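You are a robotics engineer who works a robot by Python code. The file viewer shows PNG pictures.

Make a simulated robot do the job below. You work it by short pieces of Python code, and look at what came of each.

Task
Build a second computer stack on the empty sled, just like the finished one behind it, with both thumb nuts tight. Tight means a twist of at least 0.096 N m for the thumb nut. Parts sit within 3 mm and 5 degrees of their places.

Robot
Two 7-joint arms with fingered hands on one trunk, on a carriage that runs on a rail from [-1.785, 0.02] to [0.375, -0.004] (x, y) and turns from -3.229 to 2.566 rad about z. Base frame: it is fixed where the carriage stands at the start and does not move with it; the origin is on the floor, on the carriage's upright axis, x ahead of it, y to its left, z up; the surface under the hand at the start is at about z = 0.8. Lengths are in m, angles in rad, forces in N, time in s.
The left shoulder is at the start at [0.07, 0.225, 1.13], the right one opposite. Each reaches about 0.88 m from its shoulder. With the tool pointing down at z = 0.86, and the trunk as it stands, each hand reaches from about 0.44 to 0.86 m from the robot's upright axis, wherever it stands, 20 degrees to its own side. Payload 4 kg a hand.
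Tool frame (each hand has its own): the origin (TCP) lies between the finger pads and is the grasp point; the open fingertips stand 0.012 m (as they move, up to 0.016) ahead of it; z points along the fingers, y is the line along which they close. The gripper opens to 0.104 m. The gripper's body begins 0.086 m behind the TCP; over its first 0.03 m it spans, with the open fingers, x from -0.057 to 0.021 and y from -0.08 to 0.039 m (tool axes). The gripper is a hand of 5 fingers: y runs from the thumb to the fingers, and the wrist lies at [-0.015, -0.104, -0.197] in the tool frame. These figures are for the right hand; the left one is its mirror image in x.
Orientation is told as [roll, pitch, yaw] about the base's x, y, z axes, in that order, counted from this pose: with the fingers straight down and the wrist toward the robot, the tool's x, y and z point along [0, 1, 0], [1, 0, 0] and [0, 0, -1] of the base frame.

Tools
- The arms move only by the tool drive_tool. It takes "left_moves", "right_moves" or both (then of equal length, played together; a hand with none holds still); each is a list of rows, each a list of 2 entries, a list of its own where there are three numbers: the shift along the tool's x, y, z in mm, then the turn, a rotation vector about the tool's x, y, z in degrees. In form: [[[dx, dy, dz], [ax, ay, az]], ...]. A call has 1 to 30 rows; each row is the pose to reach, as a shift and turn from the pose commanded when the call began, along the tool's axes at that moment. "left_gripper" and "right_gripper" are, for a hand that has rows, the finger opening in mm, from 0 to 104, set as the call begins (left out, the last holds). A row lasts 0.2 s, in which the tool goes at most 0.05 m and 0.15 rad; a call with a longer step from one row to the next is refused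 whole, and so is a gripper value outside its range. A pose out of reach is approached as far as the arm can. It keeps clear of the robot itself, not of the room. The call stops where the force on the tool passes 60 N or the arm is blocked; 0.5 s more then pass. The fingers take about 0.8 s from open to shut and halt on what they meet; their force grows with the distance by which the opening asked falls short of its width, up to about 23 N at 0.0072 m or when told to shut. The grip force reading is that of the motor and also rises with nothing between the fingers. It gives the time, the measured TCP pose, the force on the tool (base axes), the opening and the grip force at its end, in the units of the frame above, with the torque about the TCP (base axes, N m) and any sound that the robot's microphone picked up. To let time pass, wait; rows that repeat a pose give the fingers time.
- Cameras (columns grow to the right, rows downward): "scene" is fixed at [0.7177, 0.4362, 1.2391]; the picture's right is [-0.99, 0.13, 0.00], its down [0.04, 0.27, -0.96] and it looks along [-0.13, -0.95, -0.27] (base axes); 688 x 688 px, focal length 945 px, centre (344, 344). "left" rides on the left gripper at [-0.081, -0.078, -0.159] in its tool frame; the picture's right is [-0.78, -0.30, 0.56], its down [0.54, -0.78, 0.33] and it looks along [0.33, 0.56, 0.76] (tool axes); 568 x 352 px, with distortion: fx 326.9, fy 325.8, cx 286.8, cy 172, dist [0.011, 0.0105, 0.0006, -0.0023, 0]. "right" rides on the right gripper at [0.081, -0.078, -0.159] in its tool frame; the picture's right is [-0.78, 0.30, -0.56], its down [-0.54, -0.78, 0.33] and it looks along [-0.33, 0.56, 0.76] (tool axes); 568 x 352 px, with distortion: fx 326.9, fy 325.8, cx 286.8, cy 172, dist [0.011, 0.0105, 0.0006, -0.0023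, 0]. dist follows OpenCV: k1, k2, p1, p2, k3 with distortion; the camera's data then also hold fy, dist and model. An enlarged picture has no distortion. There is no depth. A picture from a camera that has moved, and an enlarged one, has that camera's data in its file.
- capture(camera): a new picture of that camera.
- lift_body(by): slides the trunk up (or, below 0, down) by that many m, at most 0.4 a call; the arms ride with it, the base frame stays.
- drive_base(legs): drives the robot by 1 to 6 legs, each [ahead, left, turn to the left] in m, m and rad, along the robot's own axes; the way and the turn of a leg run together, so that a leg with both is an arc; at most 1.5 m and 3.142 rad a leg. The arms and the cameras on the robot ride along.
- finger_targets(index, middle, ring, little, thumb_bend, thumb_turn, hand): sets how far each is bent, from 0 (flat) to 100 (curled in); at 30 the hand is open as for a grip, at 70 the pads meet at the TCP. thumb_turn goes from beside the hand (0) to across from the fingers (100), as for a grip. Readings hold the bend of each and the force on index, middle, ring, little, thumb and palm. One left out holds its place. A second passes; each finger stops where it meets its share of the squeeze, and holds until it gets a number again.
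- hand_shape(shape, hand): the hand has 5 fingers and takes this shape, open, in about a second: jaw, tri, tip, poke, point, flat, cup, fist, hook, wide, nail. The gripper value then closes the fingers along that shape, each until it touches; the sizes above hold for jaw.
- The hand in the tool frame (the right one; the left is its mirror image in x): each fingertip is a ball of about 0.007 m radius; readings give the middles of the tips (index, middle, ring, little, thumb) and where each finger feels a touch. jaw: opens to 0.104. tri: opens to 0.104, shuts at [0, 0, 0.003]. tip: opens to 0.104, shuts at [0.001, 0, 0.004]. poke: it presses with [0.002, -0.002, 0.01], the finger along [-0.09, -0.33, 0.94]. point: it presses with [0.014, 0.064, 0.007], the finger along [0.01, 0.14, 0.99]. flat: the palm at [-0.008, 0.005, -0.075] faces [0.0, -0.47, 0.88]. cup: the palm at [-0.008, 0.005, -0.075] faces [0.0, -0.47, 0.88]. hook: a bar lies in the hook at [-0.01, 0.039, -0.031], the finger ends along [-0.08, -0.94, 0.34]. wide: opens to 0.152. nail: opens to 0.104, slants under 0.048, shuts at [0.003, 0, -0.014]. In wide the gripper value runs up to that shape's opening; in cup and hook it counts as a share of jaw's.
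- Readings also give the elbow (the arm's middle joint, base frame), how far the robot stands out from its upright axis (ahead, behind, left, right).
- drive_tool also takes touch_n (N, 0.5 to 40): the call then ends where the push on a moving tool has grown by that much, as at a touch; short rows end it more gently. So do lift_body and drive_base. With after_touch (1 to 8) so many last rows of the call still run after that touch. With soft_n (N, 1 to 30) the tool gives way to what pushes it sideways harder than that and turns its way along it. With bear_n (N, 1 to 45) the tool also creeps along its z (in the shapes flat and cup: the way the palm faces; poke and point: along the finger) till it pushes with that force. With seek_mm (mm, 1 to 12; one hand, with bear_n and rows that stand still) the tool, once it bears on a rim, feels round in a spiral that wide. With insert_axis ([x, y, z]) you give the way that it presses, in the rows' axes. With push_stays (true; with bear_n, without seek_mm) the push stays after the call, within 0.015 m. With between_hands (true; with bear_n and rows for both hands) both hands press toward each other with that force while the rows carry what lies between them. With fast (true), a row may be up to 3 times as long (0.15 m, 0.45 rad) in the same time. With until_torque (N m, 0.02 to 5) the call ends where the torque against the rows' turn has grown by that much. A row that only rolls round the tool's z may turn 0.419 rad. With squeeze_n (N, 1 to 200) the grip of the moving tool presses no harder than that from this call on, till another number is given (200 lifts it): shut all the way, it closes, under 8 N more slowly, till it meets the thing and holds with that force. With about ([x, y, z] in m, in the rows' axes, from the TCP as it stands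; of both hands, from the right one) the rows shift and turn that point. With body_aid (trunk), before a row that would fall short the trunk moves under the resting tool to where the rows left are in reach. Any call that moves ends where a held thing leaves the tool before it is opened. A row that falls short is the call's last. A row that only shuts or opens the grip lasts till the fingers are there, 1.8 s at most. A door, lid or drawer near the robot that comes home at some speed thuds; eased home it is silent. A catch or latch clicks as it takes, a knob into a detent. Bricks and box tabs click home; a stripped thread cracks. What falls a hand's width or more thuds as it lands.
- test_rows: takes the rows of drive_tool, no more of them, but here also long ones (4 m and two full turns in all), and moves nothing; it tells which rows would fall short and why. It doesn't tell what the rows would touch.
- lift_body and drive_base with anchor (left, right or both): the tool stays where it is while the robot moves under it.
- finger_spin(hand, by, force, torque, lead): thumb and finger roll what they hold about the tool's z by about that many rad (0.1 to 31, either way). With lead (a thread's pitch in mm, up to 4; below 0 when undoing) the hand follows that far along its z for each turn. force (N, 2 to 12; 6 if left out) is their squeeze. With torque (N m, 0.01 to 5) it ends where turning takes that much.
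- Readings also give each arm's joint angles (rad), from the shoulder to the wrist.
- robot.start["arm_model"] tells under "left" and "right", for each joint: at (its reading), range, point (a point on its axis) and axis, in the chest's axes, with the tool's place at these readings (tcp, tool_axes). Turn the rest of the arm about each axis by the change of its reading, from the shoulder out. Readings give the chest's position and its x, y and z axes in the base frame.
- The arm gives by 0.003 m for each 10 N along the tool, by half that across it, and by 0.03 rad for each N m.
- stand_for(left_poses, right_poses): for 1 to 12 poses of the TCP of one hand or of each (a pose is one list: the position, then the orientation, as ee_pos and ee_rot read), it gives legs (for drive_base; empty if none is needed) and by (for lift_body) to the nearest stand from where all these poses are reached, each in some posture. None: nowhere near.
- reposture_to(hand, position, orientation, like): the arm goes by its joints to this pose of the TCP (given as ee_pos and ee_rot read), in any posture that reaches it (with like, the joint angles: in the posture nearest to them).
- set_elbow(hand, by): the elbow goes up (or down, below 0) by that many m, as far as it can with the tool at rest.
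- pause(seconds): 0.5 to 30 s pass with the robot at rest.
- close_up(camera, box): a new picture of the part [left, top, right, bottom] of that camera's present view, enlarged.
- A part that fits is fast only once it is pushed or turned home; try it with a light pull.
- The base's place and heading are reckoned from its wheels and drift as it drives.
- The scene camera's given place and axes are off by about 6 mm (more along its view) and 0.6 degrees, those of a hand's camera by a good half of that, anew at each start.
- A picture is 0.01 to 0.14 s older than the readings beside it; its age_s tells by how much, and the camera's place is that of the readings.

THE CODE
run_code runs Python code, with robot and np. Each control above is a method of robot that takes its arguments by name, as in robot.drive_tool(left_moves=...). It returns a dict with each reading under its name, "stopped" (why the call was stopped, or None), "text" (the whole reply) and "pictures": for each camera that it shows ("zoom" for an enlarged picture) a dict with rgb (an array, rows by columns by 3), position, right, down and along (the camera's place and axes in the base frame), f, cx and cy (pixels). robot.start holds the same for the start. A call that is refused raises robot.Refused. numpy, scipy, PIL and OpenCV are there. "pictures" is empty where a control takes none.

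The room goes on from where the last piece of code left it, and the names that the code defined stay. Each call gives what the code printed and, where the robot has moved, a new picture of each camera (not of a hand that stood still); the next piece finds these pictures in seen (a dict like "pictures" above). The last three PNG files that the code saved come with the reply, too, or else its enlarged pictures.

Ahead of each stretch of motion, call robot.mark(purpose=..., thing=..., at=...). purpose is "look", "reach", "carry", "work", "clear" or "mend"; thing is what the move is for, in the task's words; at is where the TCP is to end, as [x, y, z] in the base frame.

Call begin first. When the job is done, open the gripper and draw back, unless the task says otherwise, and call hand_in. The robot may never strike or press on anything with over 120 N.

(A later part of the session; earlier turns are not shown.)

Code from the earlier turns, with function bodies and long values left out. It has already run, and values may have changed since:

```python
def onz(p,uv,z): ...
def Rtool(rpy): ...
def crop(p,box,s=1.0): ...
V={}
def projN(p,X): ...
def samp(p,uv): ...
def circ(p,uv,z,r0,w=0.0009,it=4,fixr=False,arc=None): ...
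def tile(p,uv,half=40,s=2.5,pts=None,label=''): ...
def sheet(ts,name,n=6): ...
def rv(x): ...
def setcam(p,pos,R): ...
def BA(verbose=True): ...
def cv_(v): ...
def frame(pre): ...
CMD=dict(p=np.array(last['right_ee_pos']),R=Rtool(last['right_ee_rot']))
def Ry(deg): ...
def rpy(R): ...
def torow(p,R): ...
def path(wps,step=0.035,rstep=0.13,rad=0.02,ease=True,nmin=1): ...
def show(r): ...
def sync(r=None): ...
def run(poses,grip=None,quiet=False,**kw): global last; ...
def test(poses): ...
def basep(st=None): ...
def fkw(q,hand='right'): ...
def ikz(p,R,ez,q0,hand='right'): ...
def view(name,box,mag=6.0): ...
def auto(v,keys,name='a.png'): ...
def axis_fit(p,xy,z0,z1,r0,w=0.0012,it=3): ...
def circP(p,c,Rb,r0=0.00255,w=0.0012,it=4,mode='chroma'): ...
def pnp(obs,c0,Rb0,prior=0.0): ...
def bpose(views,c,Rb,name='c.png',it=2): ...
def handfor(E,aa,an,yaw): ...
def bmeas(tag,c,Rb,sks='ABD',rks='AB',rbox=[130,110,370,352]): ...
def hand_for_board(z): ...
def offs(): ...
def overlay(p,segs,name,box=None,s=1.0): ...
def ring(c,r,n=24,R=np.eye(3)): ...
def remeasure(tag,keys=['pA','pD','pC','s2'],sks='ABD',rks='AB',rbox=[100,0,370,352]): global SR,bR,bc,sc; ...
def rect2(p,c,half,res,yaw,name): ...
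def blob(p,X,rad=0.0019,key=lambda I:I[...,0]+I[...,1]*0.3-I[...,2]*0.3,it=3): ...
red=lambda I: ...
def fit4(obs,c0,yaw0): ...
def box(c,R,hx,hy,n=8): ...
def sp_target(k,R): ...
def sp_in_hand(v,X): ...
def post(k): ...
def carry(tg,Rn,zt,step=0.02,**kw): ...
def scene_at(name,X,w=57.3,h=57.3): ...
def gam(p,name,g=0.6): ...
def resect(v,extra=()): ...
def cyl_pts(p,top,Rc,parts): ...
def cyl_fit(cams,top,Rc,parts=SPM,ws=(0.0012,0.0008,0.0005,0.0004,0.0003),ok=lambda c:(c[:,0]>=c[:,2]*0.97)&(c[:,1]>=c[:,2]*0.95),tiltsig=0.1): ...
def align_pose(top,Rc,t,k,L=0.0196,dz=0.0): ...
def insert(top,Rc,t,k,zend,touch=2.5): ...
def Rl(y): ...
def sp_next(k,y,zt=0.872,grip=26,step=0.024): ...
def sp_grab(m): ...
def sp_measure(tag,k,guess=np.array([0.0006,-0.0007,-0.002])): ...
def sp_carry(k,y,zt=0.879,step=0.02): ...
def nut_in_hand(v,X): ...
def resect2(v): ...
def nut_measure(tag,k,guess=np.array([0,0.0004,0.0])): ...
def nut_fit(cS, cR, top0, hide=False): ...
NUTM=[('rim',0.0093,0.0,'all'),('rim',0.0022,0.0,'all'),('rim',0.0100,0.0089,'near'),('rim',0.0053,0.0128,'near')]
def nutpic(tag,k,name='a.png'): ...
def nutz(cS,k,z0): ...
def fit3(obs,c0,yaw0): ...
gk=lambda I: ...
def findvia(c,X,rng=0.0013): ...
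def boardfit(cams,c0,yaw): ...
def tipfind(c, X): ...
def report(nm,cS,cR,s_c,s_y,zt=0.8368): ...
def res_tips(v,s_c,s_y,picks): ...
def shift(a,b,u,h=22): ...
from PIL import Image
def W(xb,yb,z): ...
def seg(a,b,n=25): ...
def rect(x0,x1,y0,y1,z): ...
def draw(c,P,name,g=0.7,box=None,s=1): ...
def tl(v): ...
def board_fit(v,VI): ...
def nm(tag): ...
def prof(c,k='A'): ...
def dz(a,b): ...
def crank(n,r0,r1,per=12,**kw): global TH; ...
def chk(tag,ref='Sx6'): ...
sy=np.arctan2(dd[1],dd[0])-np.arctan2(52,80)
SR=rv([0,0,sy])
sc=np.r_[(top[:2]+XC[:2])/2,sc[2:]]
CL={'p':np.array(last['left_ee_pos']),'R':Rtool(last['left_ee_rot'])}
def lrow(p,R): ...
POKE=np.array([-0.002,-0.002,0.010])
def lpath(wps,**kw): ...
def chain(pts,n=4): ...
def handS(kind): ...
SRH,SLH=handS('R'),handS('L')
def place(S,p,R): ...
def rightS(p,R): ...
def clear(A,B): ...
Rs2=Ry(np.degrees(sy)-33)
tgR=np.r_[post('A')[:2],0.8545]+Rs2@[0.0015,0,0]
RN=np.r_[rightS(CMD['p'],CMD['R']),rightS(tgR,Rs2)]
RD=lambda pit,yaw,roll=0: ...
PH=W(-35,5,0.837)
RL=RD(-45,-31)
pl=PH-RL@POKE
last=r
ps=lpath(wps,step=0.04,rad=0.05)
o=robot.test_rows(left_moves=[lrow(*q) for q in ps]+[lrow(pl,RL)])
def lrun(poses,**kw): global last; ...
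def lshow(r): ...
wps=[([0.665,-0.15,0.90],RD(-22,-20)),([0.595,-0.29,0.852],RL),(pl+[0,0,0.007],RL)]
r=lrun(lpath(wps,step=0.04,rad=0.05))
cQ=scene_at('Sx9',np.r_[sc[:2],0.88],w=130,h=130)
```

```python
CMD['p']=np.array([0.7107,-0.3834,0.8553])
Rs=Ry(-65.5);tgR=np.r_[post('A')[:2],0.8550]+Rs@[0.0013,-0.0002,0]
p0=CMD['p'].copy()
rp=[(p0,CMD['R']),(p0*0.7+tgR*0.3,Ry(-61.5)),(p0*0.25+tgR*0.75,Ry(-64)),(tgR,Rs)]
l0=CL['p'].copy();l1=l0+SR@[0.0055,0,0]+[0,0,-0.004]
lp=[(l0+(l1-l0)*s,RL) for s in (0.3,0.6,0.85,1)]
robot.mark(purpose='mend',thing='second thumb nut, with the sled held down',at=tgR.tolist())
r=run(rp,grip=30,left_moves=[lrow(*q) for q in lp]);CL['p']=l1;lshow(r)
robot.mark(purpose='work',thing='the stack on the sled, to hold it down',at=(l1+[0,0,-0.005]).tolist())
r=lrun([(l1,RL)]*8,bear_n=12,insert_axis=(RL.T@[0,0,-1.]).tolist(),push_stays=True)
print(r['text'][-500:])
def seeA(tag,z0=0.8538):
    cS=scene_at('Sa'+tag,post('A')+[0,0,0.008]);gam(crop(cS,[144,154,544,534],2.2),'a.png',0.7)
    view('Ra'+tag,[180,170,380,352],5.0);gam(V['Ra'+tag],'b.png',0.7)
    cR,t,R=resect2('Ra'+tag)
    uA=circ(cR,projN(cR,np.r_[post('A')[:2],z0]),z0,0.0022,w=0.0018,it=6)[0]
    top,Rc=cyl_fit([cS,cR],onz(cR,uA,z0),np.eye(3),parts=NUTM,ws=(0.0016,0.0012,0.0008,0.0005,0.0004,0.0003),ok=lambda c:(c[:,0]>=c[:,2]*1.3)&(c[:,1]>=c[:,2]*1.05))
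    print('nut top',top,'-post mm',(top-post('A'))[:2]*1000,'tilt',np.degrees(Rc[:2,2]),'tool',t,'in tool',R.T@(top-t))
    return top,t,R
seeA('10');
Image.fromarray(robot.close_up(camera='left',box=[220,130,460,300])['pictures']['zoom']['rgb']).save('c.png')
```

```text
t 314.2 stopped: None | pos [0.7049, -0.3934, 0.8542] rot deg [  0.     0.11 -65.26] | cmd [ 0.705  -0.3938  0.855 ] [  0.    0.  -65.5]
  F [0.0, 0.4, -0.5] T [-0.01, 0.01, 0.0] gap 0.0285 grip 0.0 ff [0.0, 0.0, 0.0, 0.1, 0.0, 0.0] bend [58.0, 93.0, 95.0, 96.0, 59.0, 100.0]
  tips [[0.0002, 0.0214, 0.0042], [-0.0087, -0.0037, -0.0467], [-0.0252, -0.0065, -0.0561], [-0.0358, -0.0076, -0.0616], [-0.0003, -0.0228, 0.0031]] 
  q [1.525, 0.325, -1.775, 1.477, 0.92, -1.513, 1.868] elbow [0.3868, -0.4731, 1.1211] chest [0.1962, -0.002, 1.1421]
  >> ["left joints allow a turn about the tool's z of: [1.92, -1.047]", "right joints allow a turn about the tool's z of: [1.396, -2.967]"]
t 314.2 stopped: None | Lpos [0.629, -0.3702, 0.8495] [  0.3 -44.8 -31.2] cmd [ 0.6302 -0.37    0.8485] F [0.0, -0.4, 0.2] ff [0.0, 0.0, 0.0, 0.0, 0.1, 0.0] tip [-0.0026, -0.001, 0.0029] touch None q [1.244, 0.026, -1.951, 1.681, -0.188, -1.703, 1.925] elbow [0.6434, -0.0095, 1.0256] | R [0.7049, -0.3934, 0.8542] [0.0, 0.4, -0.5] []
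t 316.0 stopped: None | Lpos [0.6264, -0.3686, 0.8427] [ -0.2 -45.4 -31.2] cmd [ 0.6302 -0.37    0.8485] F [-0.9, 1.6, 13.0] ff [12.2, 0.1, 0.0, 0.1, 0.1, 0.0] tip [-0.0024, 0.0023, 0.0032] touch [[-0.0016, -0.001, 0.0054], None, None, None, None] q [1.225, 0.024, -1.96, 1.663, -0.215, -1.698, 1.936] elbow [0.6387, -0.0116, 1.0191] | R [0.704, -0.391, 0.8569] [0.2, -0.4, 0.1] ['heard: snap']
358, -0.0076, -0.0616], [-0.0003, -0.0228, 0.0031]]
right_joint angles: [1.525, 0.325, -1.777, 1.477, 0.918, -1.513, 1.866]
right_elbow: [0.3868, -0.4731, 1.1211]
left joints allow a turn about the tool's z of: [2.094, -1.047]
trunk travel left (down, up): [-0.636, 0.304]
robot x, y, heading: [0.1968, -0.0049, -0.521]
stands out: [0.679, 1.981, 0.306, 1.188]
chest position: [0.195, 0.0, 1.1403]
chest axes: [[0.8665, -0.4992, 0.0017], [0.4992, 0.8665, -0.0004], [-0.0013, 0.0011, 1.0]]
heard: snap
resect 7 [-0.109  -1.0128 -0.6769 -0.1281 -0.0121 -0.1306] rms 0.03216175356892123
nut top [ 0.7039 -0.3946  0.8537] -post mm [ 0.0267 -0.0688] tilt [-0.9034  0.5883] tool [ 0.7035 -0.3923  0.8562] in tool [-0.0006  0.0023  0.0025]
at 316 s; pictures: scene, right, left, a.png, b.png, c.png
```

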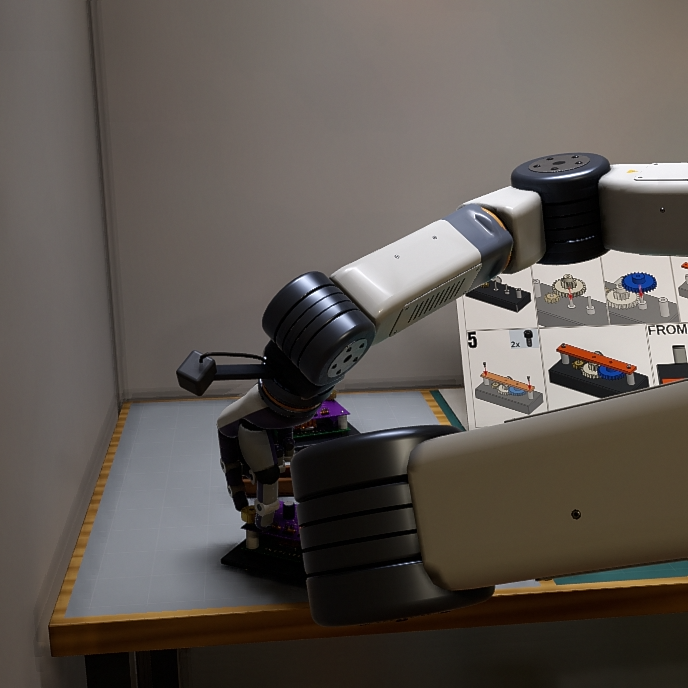

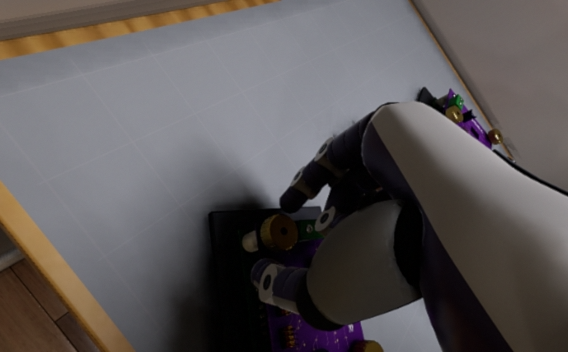

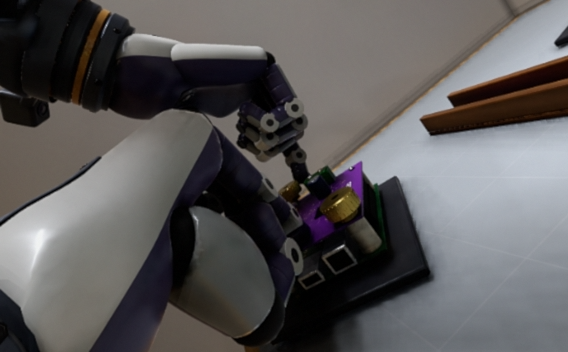

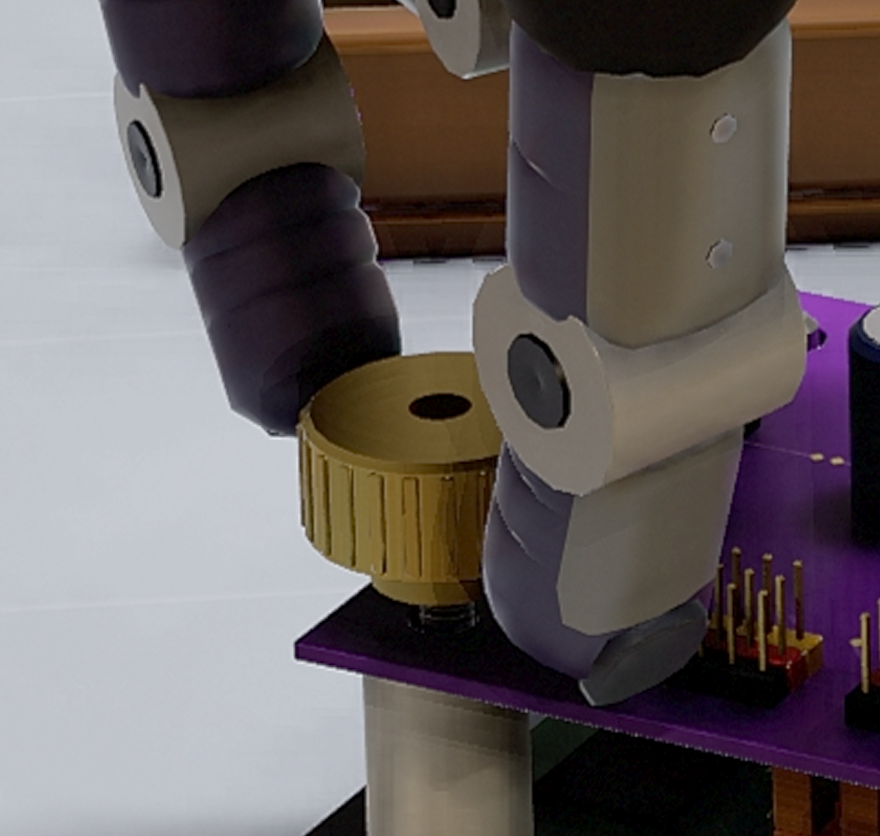

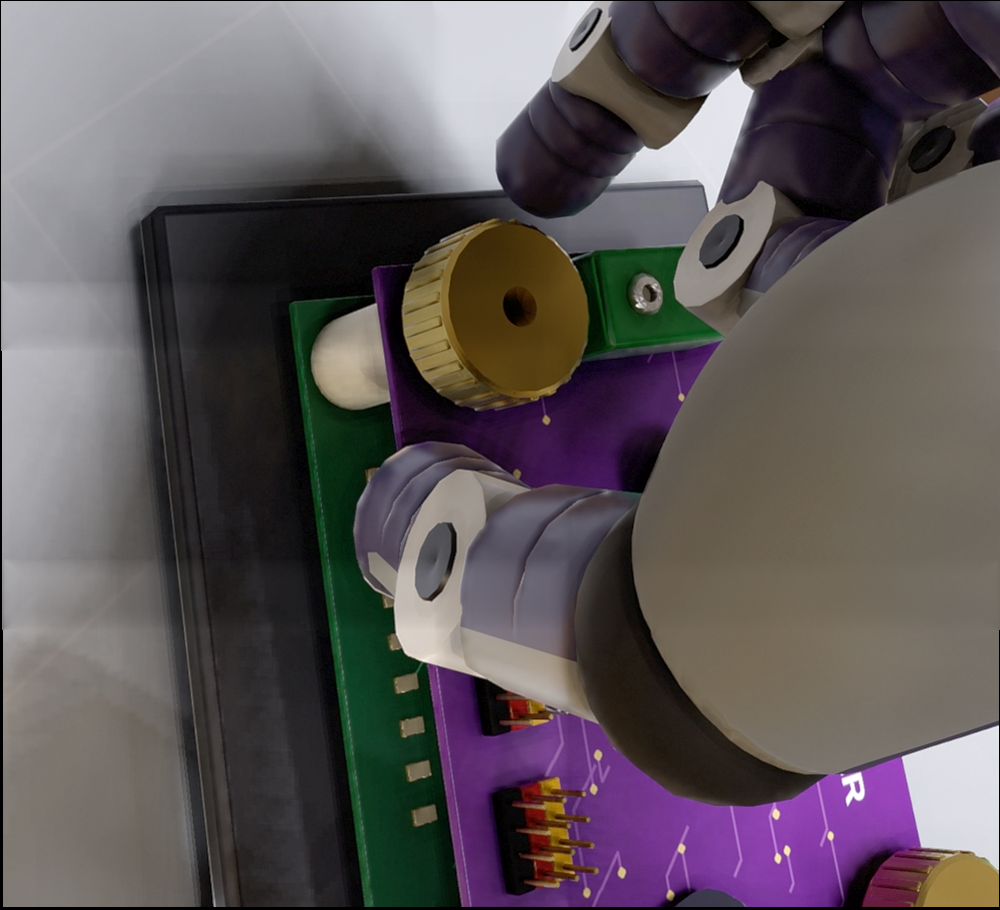

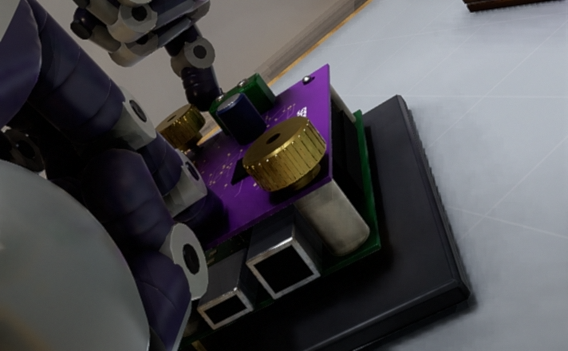

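```python
CMD['p']=np.array([0.7035,-0.3923,0.8562])
p=CMD['p']+Rs@np.array([0.0009,0.0021,0.0014])
robot.mark(purpose='work',thing='second thumb nut',at=(p+[0,0,-0.001]).tolist())
r=run([(p,Rs)],quiet=True);lshow(r)
r=robot.finger_spin(hand='right',by=6.28,force=5,lead=1.0);last=r;show(r);lshow(r)
seeA('11',0.8528);nutz(cv_('Sa11'),'A',0.855)
```

```text
t 317.2 stopped: None | Lpos [0.6263, -0.3688, 0.8426] [ -0.2 -45.4 -31.2] cmd [ 0.6302 -0.37    0.8485] F [-0.7, 1.2, 11.1] ff [12.1, 0.0, 0.1, 0.0, 0.1, 0.1] tip [-0.0024, 0.0023, 0.0032] touch [[-0.0019, -0.0007, 0.0061], None, None, None, None] q [1.225, 0.023, -1.96, 1.662, -0.215, -1.698, 1.936] elbow [0.6375, -0.0119, 1.0179] | R [0.7067, -0.3967, 0.8536] [-0.9, -0.1, -0.1] []
t 324.8 stopped: it turns too hard, or the strokes slip, at about 0.13 N m | pos [0.7063, -0.3953, 0.8549] rot deg [  0.11   0.   -65.26] | cmd [ 0.7052 -0.3938  0.8548] [  0.    0.  -65.5]
  F [-0.1, 0.6, -0.3] T [0.01, -0.01, -0.02] gap 0.0237 grip 0.0 ff [0.0, 0.0, 0.0, 0.1, 0.0, 0.1] bend [61.0, 92.0, 95.0, 96.0, 61.0, 100.0]
  tips [[-0.0001, 0.0176, 0.0042], [-0.0083, -0.0021, -0.0469], [-0.0252, -0.006, -0.0556], [-0.0356, -0.0069, -0.0619], [0.0009, -0.0206, 0.003]] 
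  q [1.52, 0.321, -1.775, 1.457, 0.916, -1.503, 1.857] elbow [0.3867, -0.4726, 1.1198] chest [0.1947, 0.0, 1.1403]
  >> ['right_mean force: [0.15, 0.97, 0.06]', 'fingers rolled: 1.379', 'strokes: 2', 'stopped: it turns too hard, or the strokes slip, at about 0.13 N m']
t 324.8 stopped: it turns too hard, or the strokes slip, at about 0.13 N m | Lpos [0.6269, -0.3699, 0.8411] [ -0.2 -45.4 -31.2] cmd [ 0.6302 -0.37    0.8485] F [-2.5, 1.6, 13.7] ff [12.1, 0.0, 0.0, 0.0, 0.0, 0.1] tip [-0.0031, 0.0027, 0.0033] touch [[-0.002, 0.0, 0.0067], None, None, None, None] q [1.223, 0.023, -1.96, 1.662, -0.216, -1.696, 1.936] elbow [0.6375, -0.0119, 1.0179] | R [0.7063, -0.3953, 0.8549] [-0.1, 0.6, -0.3] []
resect 7 [ 0.0226 -0.0446 -0.2291 -0.1472 -0.2314 -3.2274] rms 0.0438508112886714
nut top [ 0.7039 -0.3945  0.8536] -post mm [0.0101 0.0685] tilt [-1.3185  1.1461] tool [ 0.7063 -0.395   0.854 ] in tool [-0.002  -0.0015  0.0004]
nut top z 0.84847 dx mm -0.31 r 1.13
at 325 s; pictures: scene, right, a.png, b.png, c.png
```

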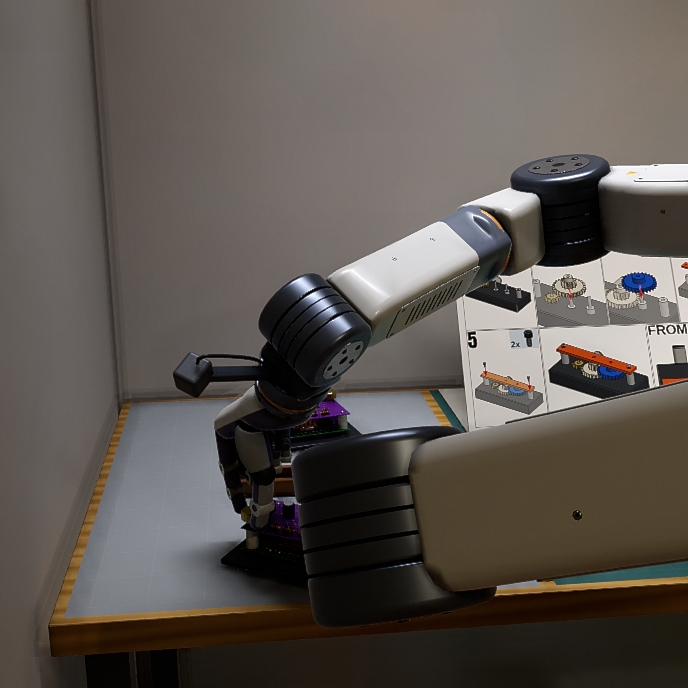

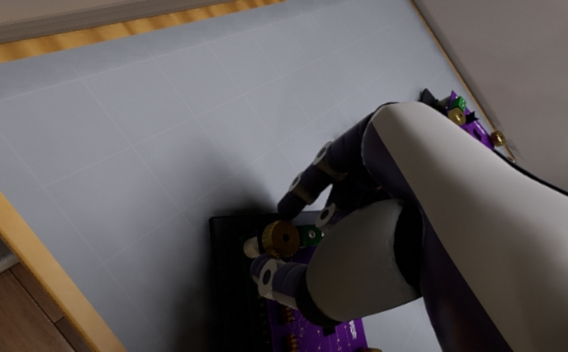

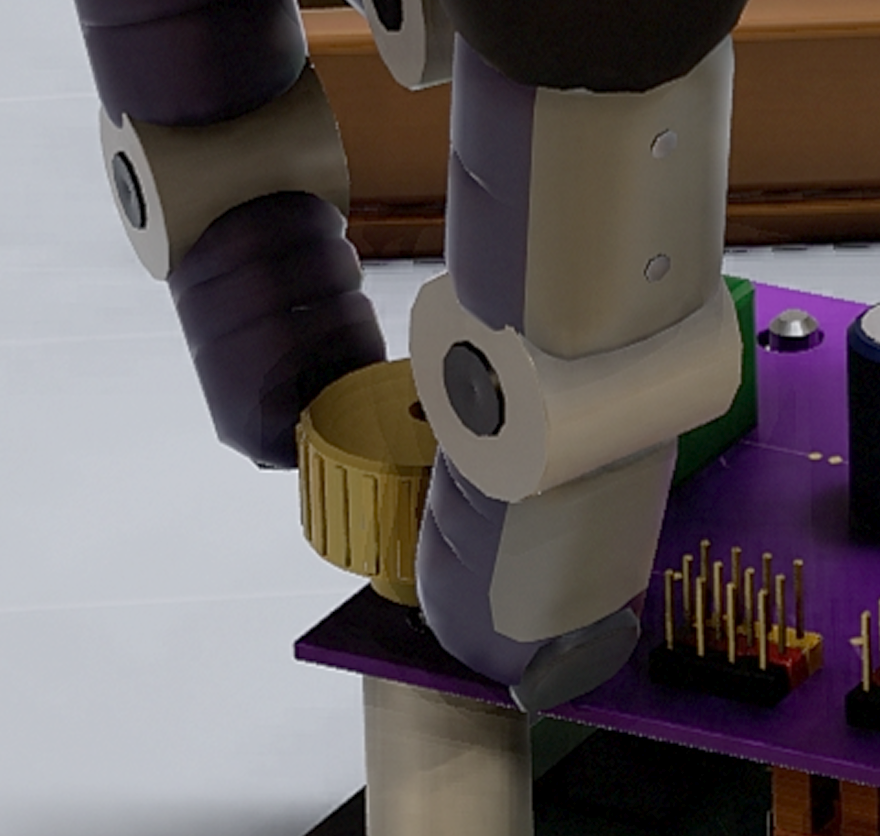

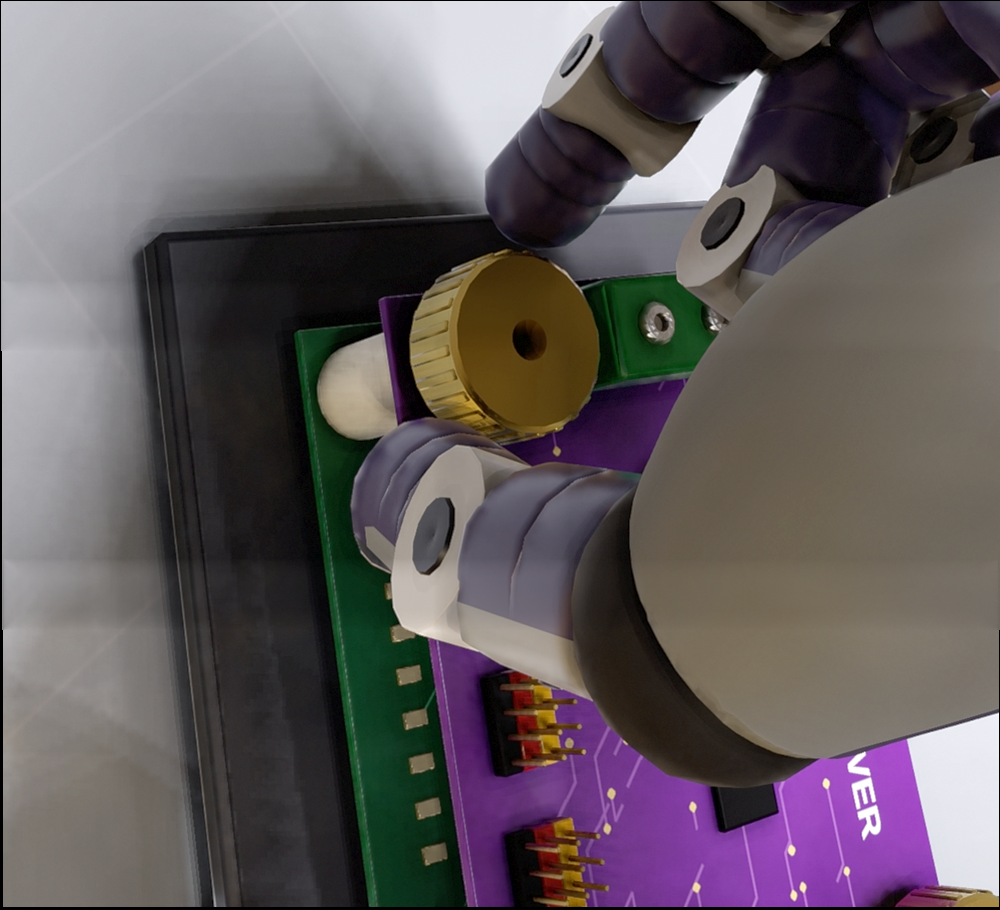

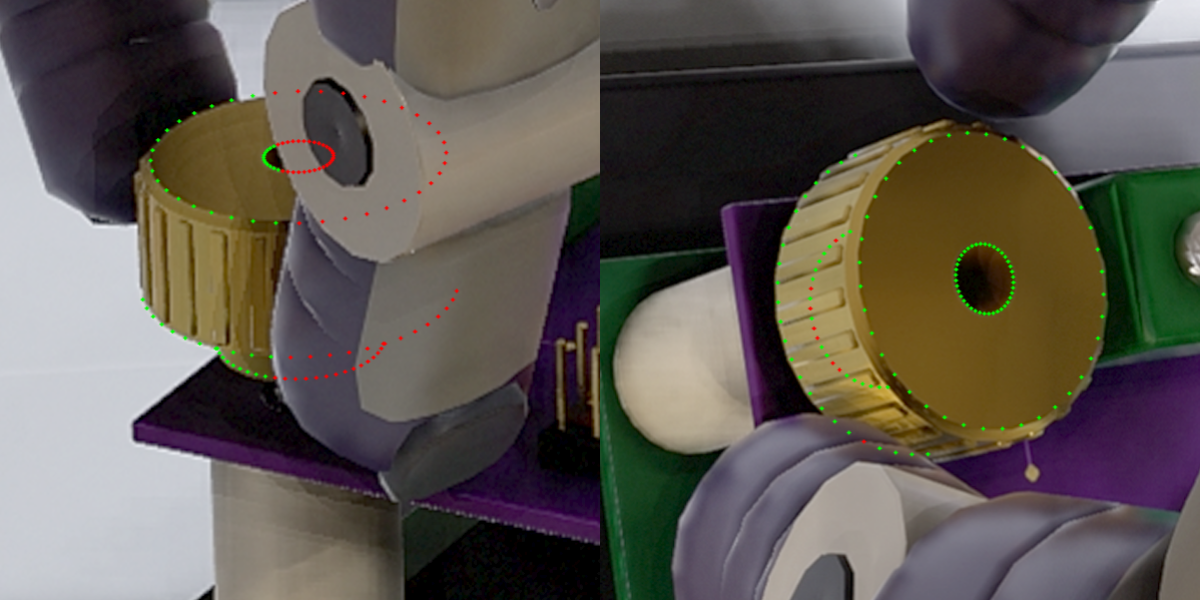

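```python
CMD['p']=np.array([0.7063,-0.395,0.8543])
IDX=np.array([0.0002,0.0228,0]);ZS=0.8528
def at(al,rho):
    a=np.radians(al);return (np.r_[post('A')[:2],ZS]+Rs@(np.array([np.sin(a),np.cos(a),0])*rho*0.001-IDX),Rs)
LS=place(SLH,np.array(last['left_ee_pos']),RL)
print([(al,int(1000*clear(LS,rightS(*at(al,rho))))) for al,rho in ((110,21),(110,13.7),(55,13.7),(0,13.7),(0,21))])
back=[at(22,21.5),at(52,21.5),at(82,21.5),at(106,20.5)]
arc=[at(110,16.5),at(104,14)]+[at(a,13.7) for a in (88,72,56,40,24,9,-3)]
robot.mark(purpose='work',thing='second thumb nut',at=arc[-1][0].tolist())
r=run([at(6,21.5)]+back+arc[:5],grip=32);lshow(r)
print('F tool',Rs.T@np.array(r['right_contact_force']))
seeA('12',0.8533);
```

```text
[(110, 25), (110, 21), (55, 26), (0, 22), (0, 28)]
t 327.4 stopped: None | pos [0.709, -0.3765, 0.8519] rot deg [  0.11   0.   -65.15] | cmd [ 0.7077 -0.3762  0.8528] [  0.    0.  -65.5]
  F [1.3, 0.1, -0.1] T [0.0, 0.03, 0.04] gap 0.0288 grip 0.0 ff [1.2, 0.0, 0.1, 0.0, 0.0, 0.1] bend [55.0, 93.0, 95.0, 96.0, 58.0, 100.0]
  tips [[-0.0005, 0.0246, 0.0054], [-0.0088, -0.0041, -0.0467], [-0.0248, -0.007, -0.0552], [-0.0355, -0.0083, -0.0629], [-0.0002, -0.0246, 0.0032]] 
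  q [1.506, 0.288, -1.758, 1.457, 0.906, -1.532, 1.876] elbow [0.395, -0.4646, 1.1156] chest [0.1949, 0.0001, 1.1403]
  >> ['right_touch: [[-0.0055, 0.0207, 0.0046], -, -, -, -]', "right joints allow a turn about the tool's z of: [1.396, -2.967]"]
t 327.4 stopped: None | Lpos [0.6269, -0.3698, 0.841] [ -0.2 -45.4 -31.2] cmd [ 0.6302 -0.37    0.8485] F [-3.3, 1.6, 12.5] ff [12.1, 0.0, 0.0, 0.1, 0.1, 0.0] tip [-0.0031, 0.0027, 0.0033] touch [[-0.0017, -0.0002, 0.0069], None, None, None, None] q [1.223, 0.023, -1.96, 1.662, -0.216, -1.696, 1.936] elbow [0.6375, -0.0119, 1.0179] | R [0.709, -0.3765, 0.8519] [1.3, 0.1, -0.1] []
F tool [1.2244 0.4481 0.1   ]
resect 3 [ 0.1446 -0.0874  0.6891 -0.048  -0.3623 -1.4865] rms 0.06463710008504635
nut top [ 0.7039 -0.3943  0.8537] -post mm [0.0458 0.2086] tilt [0.416  0.0985] tool [ 0.7088 -0.3765  0.8528] in tool [-0.0119  0.0142 -0.0009]
at 327 s; pictures: scene, right, a.png, b.png, c.png
```

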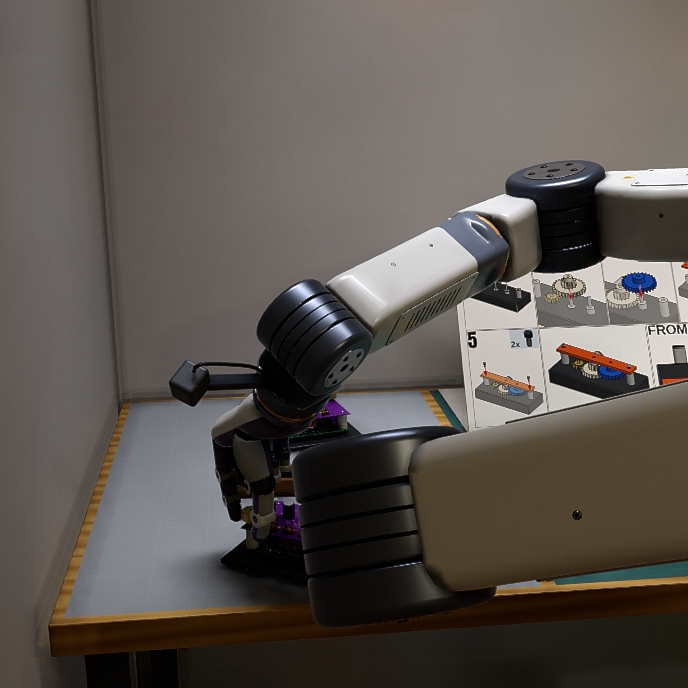

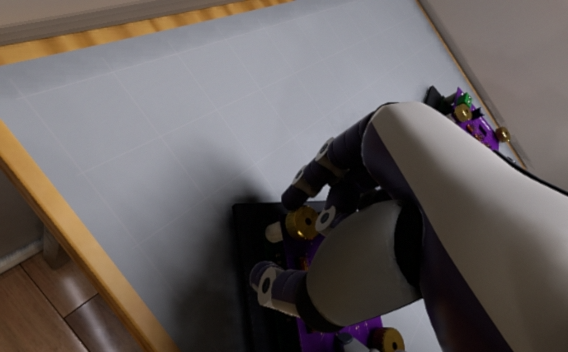

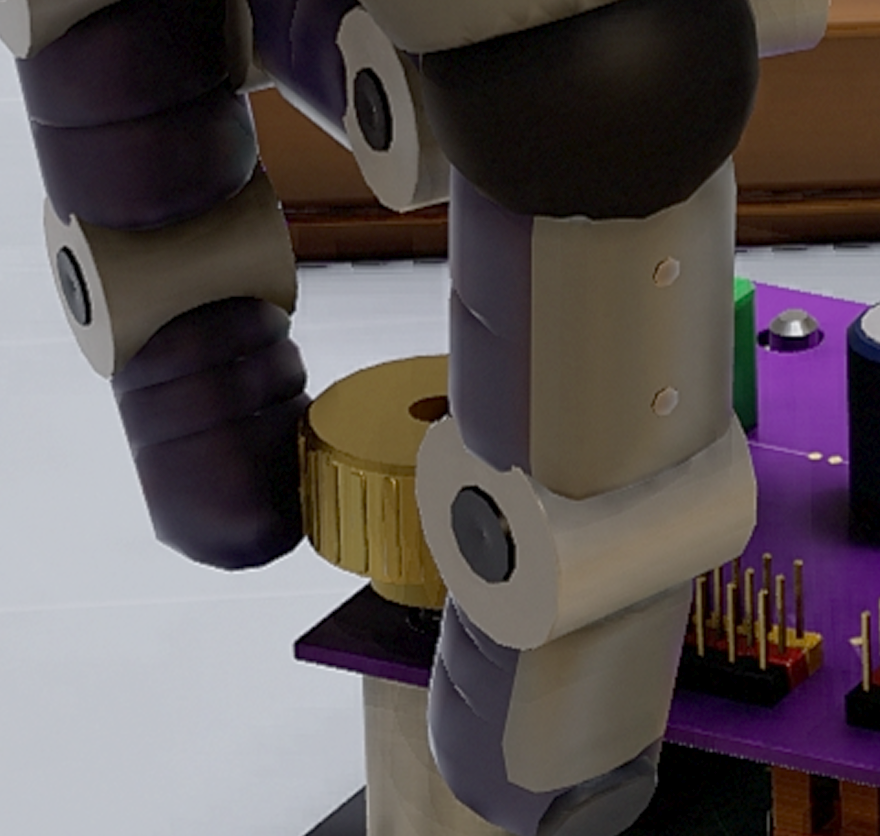

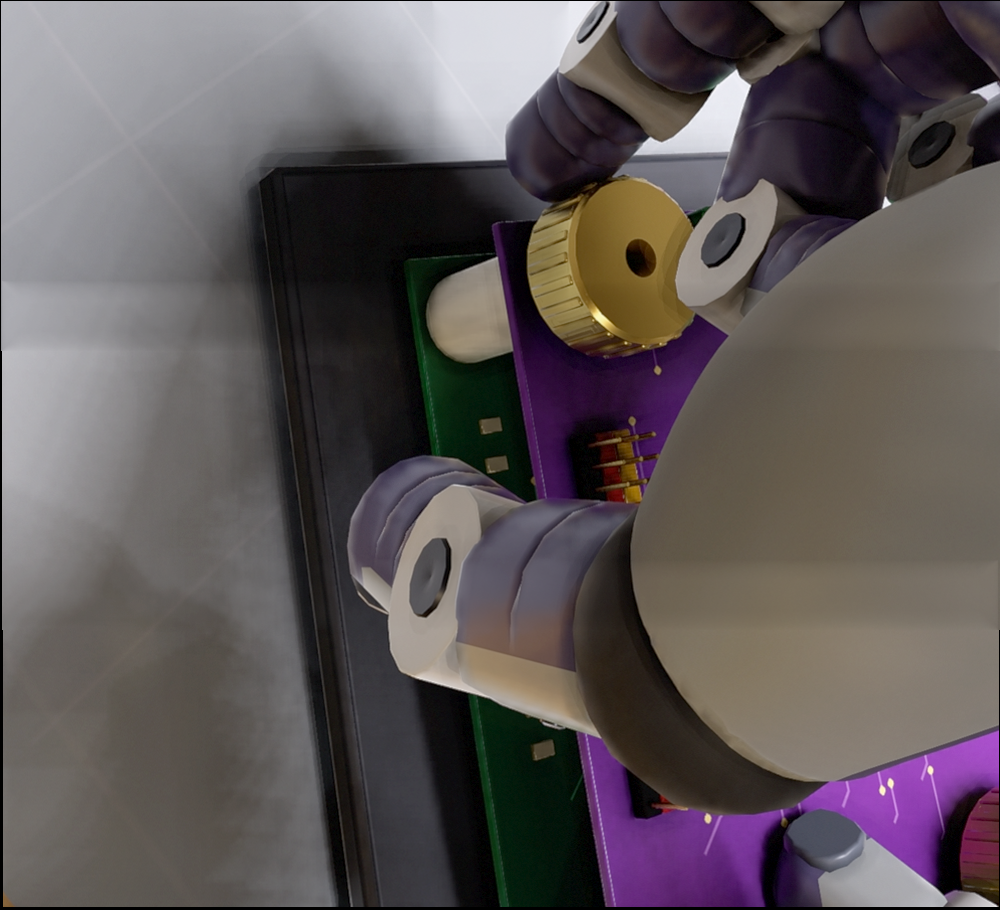

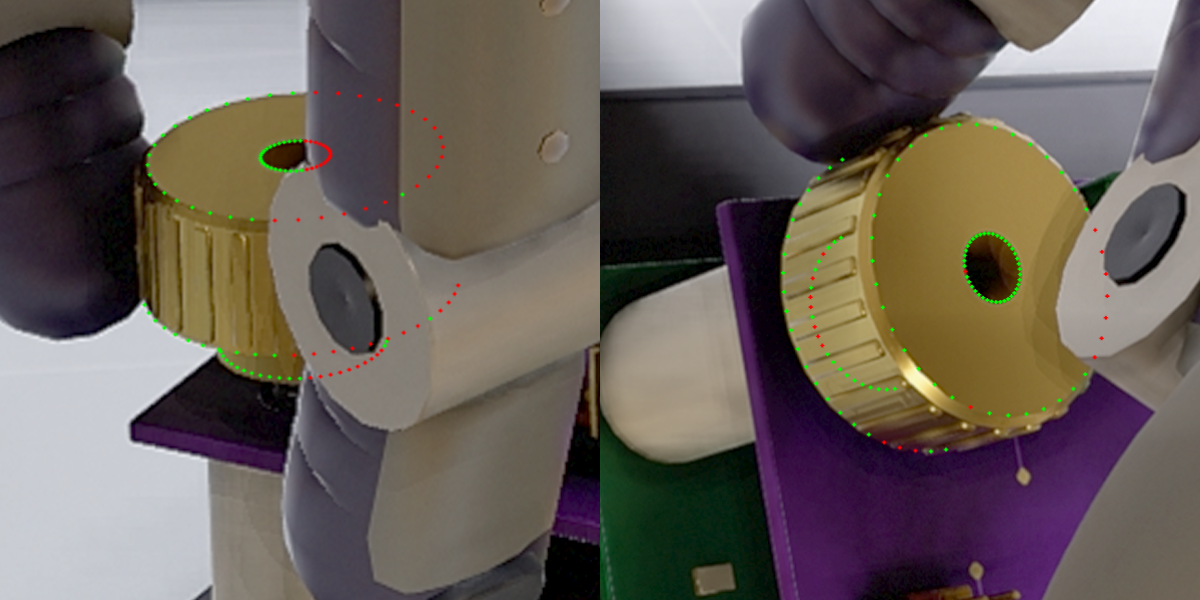

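```python
from scipy.ndimage import gaussian_filter1d as g1
def prof(c,a1=-62,a2=-22):
    P=post('A');a0=np.arctan2(*(c['position']-P)[[1,0]])
    an=a0+np.radians(np.linspace(a1,a2,40));zs=np.arange(0.838,0.8585,0.00002)
    Q=np.stack(np.broadcast_arrays(P[0]+0.0098*np.cos(an)[None,:],P[1]+0.0098*np.sin(an)[None,:],zs[:,None]),-1)
    return zs,np.log(samp(c,projN(c,Q))[...,:2].mean((1,2))+8)
def zbot(tag):
    zs,A=prof(cv_('Sa'+tag));G=np.abs(g1(A,5,order=1));return zs,A,G
import matplotlib;matplotlib.use('Agg');import matplotlib.pyplot as plt
plt.figure(figsize=(11,5))
for tag in ('8','10','11','12'):
    zs,A,G=zbot(tag);plt.plot(zs*1000,A,label=tag)
plt.legend();plt.grid();plt.savefig('a.png');plt.close()
sheet([tile(cv_('Sa'+t_),projN(cv_('Sa'+t_),np.r_[post('A')[:2],0.848]),half=80,s=3) for t_ in ('10','11','12')],'b.png',3)
for i in range(4):
    o=robot.capture(camera='left');print(Rs.T@np.array(o['right_contact_force']),o['right_torque'],o['right_fingertips'][0]) if 'right_torque' in o else print(o.keys())
```

```text
Traceback (most recent call last):
  File "code121", line 9, in <module>
    import matplotlib;matplotlib.use('Agg');import matplotlib.pyplot as plt
    ^^^^^^^^^^^^^^^^^
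ModuleNotFoundError: No module named 'matplotlib'
at 327 s; pictures: none, as the robot has not moved
```

```python
from scipy.signal import find_peaks
def edges(tag):
    zs,A,G=zbot(tag);pk,_=find_peaks(G,height=G.max()*0.18,distance=15);return [(round(zs[i]*1000,2),round(G[i]*100,1)) for i in pk]
for tag in ('8','10','11','12'): print(tag,[(float(a),float(b)) for a,b in edges(tag)])
sheet([tile(cv_('Sa'+t_),projN(cv_('Sa'+t_),np.r_[post('A')[:2],0.848]),half=80,s=3) for t_ in ('10','11','12')],'b.png',3)
for i in range(4):
    o=robot.capture(camera='left');print(Rs.T@np.array(o['right_contact_force']),o['right_torque'],o['right_fingertips'][0]) if 'right_torque' in o else print(o.keys())
```

```text
8 [(839.92, 2.5999999046325684), (840.58, 1.600000023841858), (841.74, 0.800000011920929), (843.48, 0.699999988079071), (844.72, 3.5999999046325684), (853.2, 1.5), (853.7, 0.699999988079071), (854.1, 2.5999999046325684)]
10 [(838.16, 2.9000000953674316), (840.1, 3.0999999046325684), (841.68, 1.0), (842.5, 0.699999988079071), (843.44, 0.8999999761581421), (844.72, 3.0999999046325684), (852.8, 0.800000011920929), (853.12, 1.2999999523162842), (854.16, 2.9000000953674316)]
11 [(838.16, 2.5), (840.08, 3.5), (840.68, 1.899999976158142), (841.9, 0.8999999761581421), (842.44, 0.699999988079071), (843.06, 0.8999999761581421), (844.54, 3.299999952316284), (852.62, 0.800000011920929), (852.94, 1.2999999523162842), (853.96, 2.4000000953674316)]
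12 [(838.16, 2.5), (839.5, 0.699999988079071), (840.06, 2.700000047683716), (841.9, 0.8999999761581421), (842.44, 0.699999988079071), (843.1, 1.0), (844.52, 3.200000047683716), (852.58, 0.6000000238418579), (852.94, 1.600000023841858), (853.94, 1.7999999523162842)]
dict_keys(['stopped', 'text', 'taken', 'pictures'])
dict_keys(['stopped', 'text', 'taken', 'pictures'])
dict_keys(['stopped', 'text', 'taken', 'pictures'])
dict_keys(['stopped', 'text', 'taken', 'pictures'])
at 327 s; pictures: b.png
```

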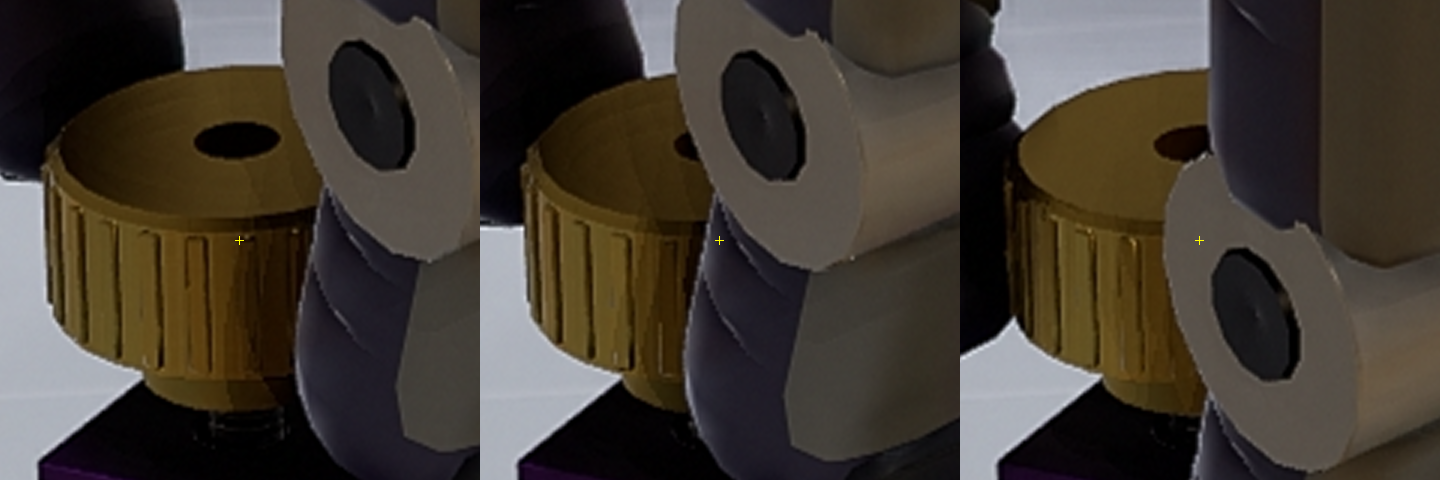

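```python
robot.mark(purpose='work',thing='second thumb nut',at=at(-1,11.5)[0].tolist())
r=run([at(52,11.7)]+[at(a,11.5) for a in (40,26,12,-1)]);lshow(r)
print('F tool',Rs.T@np.array(r['right_contact_force']))
seeA('13',0.8533);print([(float(a),float(b)) for a,b in edges('13')])
```

```text
t 328.8 stopped: None | pos [0.7005, -0.3854, 0.8526] rot deg [  0.06  -0.11 -65.26] | cmd [ 0.6988 -0.3844  0.8528] [  0.    0.  -65.5]
  F [2.4, -2.6, -0.5] T [0.0, -0.03, 0.02] gap 0.0333 grip 0.1 ff [3.4, 0.0, 0.0, 0.0, 0.0, 0.0] bend [56.0, 93.0, 95.0, 96.0, 58.0, 100.0]
  tips [[-0.0007, 0.0234, 0.0031], [-0.0088, -0.0041, -0.0467], [-0.0248, -0.007, -0.0552], [-0.0355, -0.0083, -0.0629], [0.0004, -0.0245, 0.0033]] 
  q [1.506, 0.325, -1.758, 1.496, 0.897, -1.534, 1.88] elbow [0.3822, -0.475, 1.1172] chest [0.1952, -0.0002, 1.1403]
  >> ['right_touch: [[-0.0016, 0.0193, 0.0042], -, -, -, -]', "right joints allow a turn about the tool's z of: [1.571, -2.967]"]
t 328.8 stopped: None | Lpos [0.6271, -0.37, 0.8411] [ -0.2 -45.4 -31.2] cmd [ 0.6302 -0.37    0.8485] F [-2.6, 2.6, 13.3] ff [12.6, 0.0, 0.0, 0.0, 0.0, 0.0] tip [-0.0031, 0.0027, 0.0033] touch [[-0.0016, 0.0001, 0.0067], None, None, None, None] q [1.223, 0.023, -1.96, 1.663, -0.216, -1.698, 1.936] elbow [0.6375, -0.0119, 1.0179] | R [0.7005, -0.3854, 0.8526] [2.4, -2.6, -0.5] []
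F tool [1.1057 3.3612 0.5   ]
resect 3 [-0.4181 -0.4073  0.1345 -0.2668 -0.3817 -0.7334] rms 0.05754419256451502
nut top [ 0.7039 -0.3943  0.8536] -post mm [0.0336 0.2155] tilt [-0.3895  0.4045] tool [ 0.6997 -0.3856  0.8527] in tool [ 0.0002  0.0097 -0.0009]
[(838.18, 3.299999952316284), (840.08, 3.299999952316284), (843.02, 1.100000023841858), (844.46, 3.0), (852.88, 1.399999976158142), (853.96, 5.5)]
at 329 s; pictures: scene, right, a.png, b.png, c.png
```

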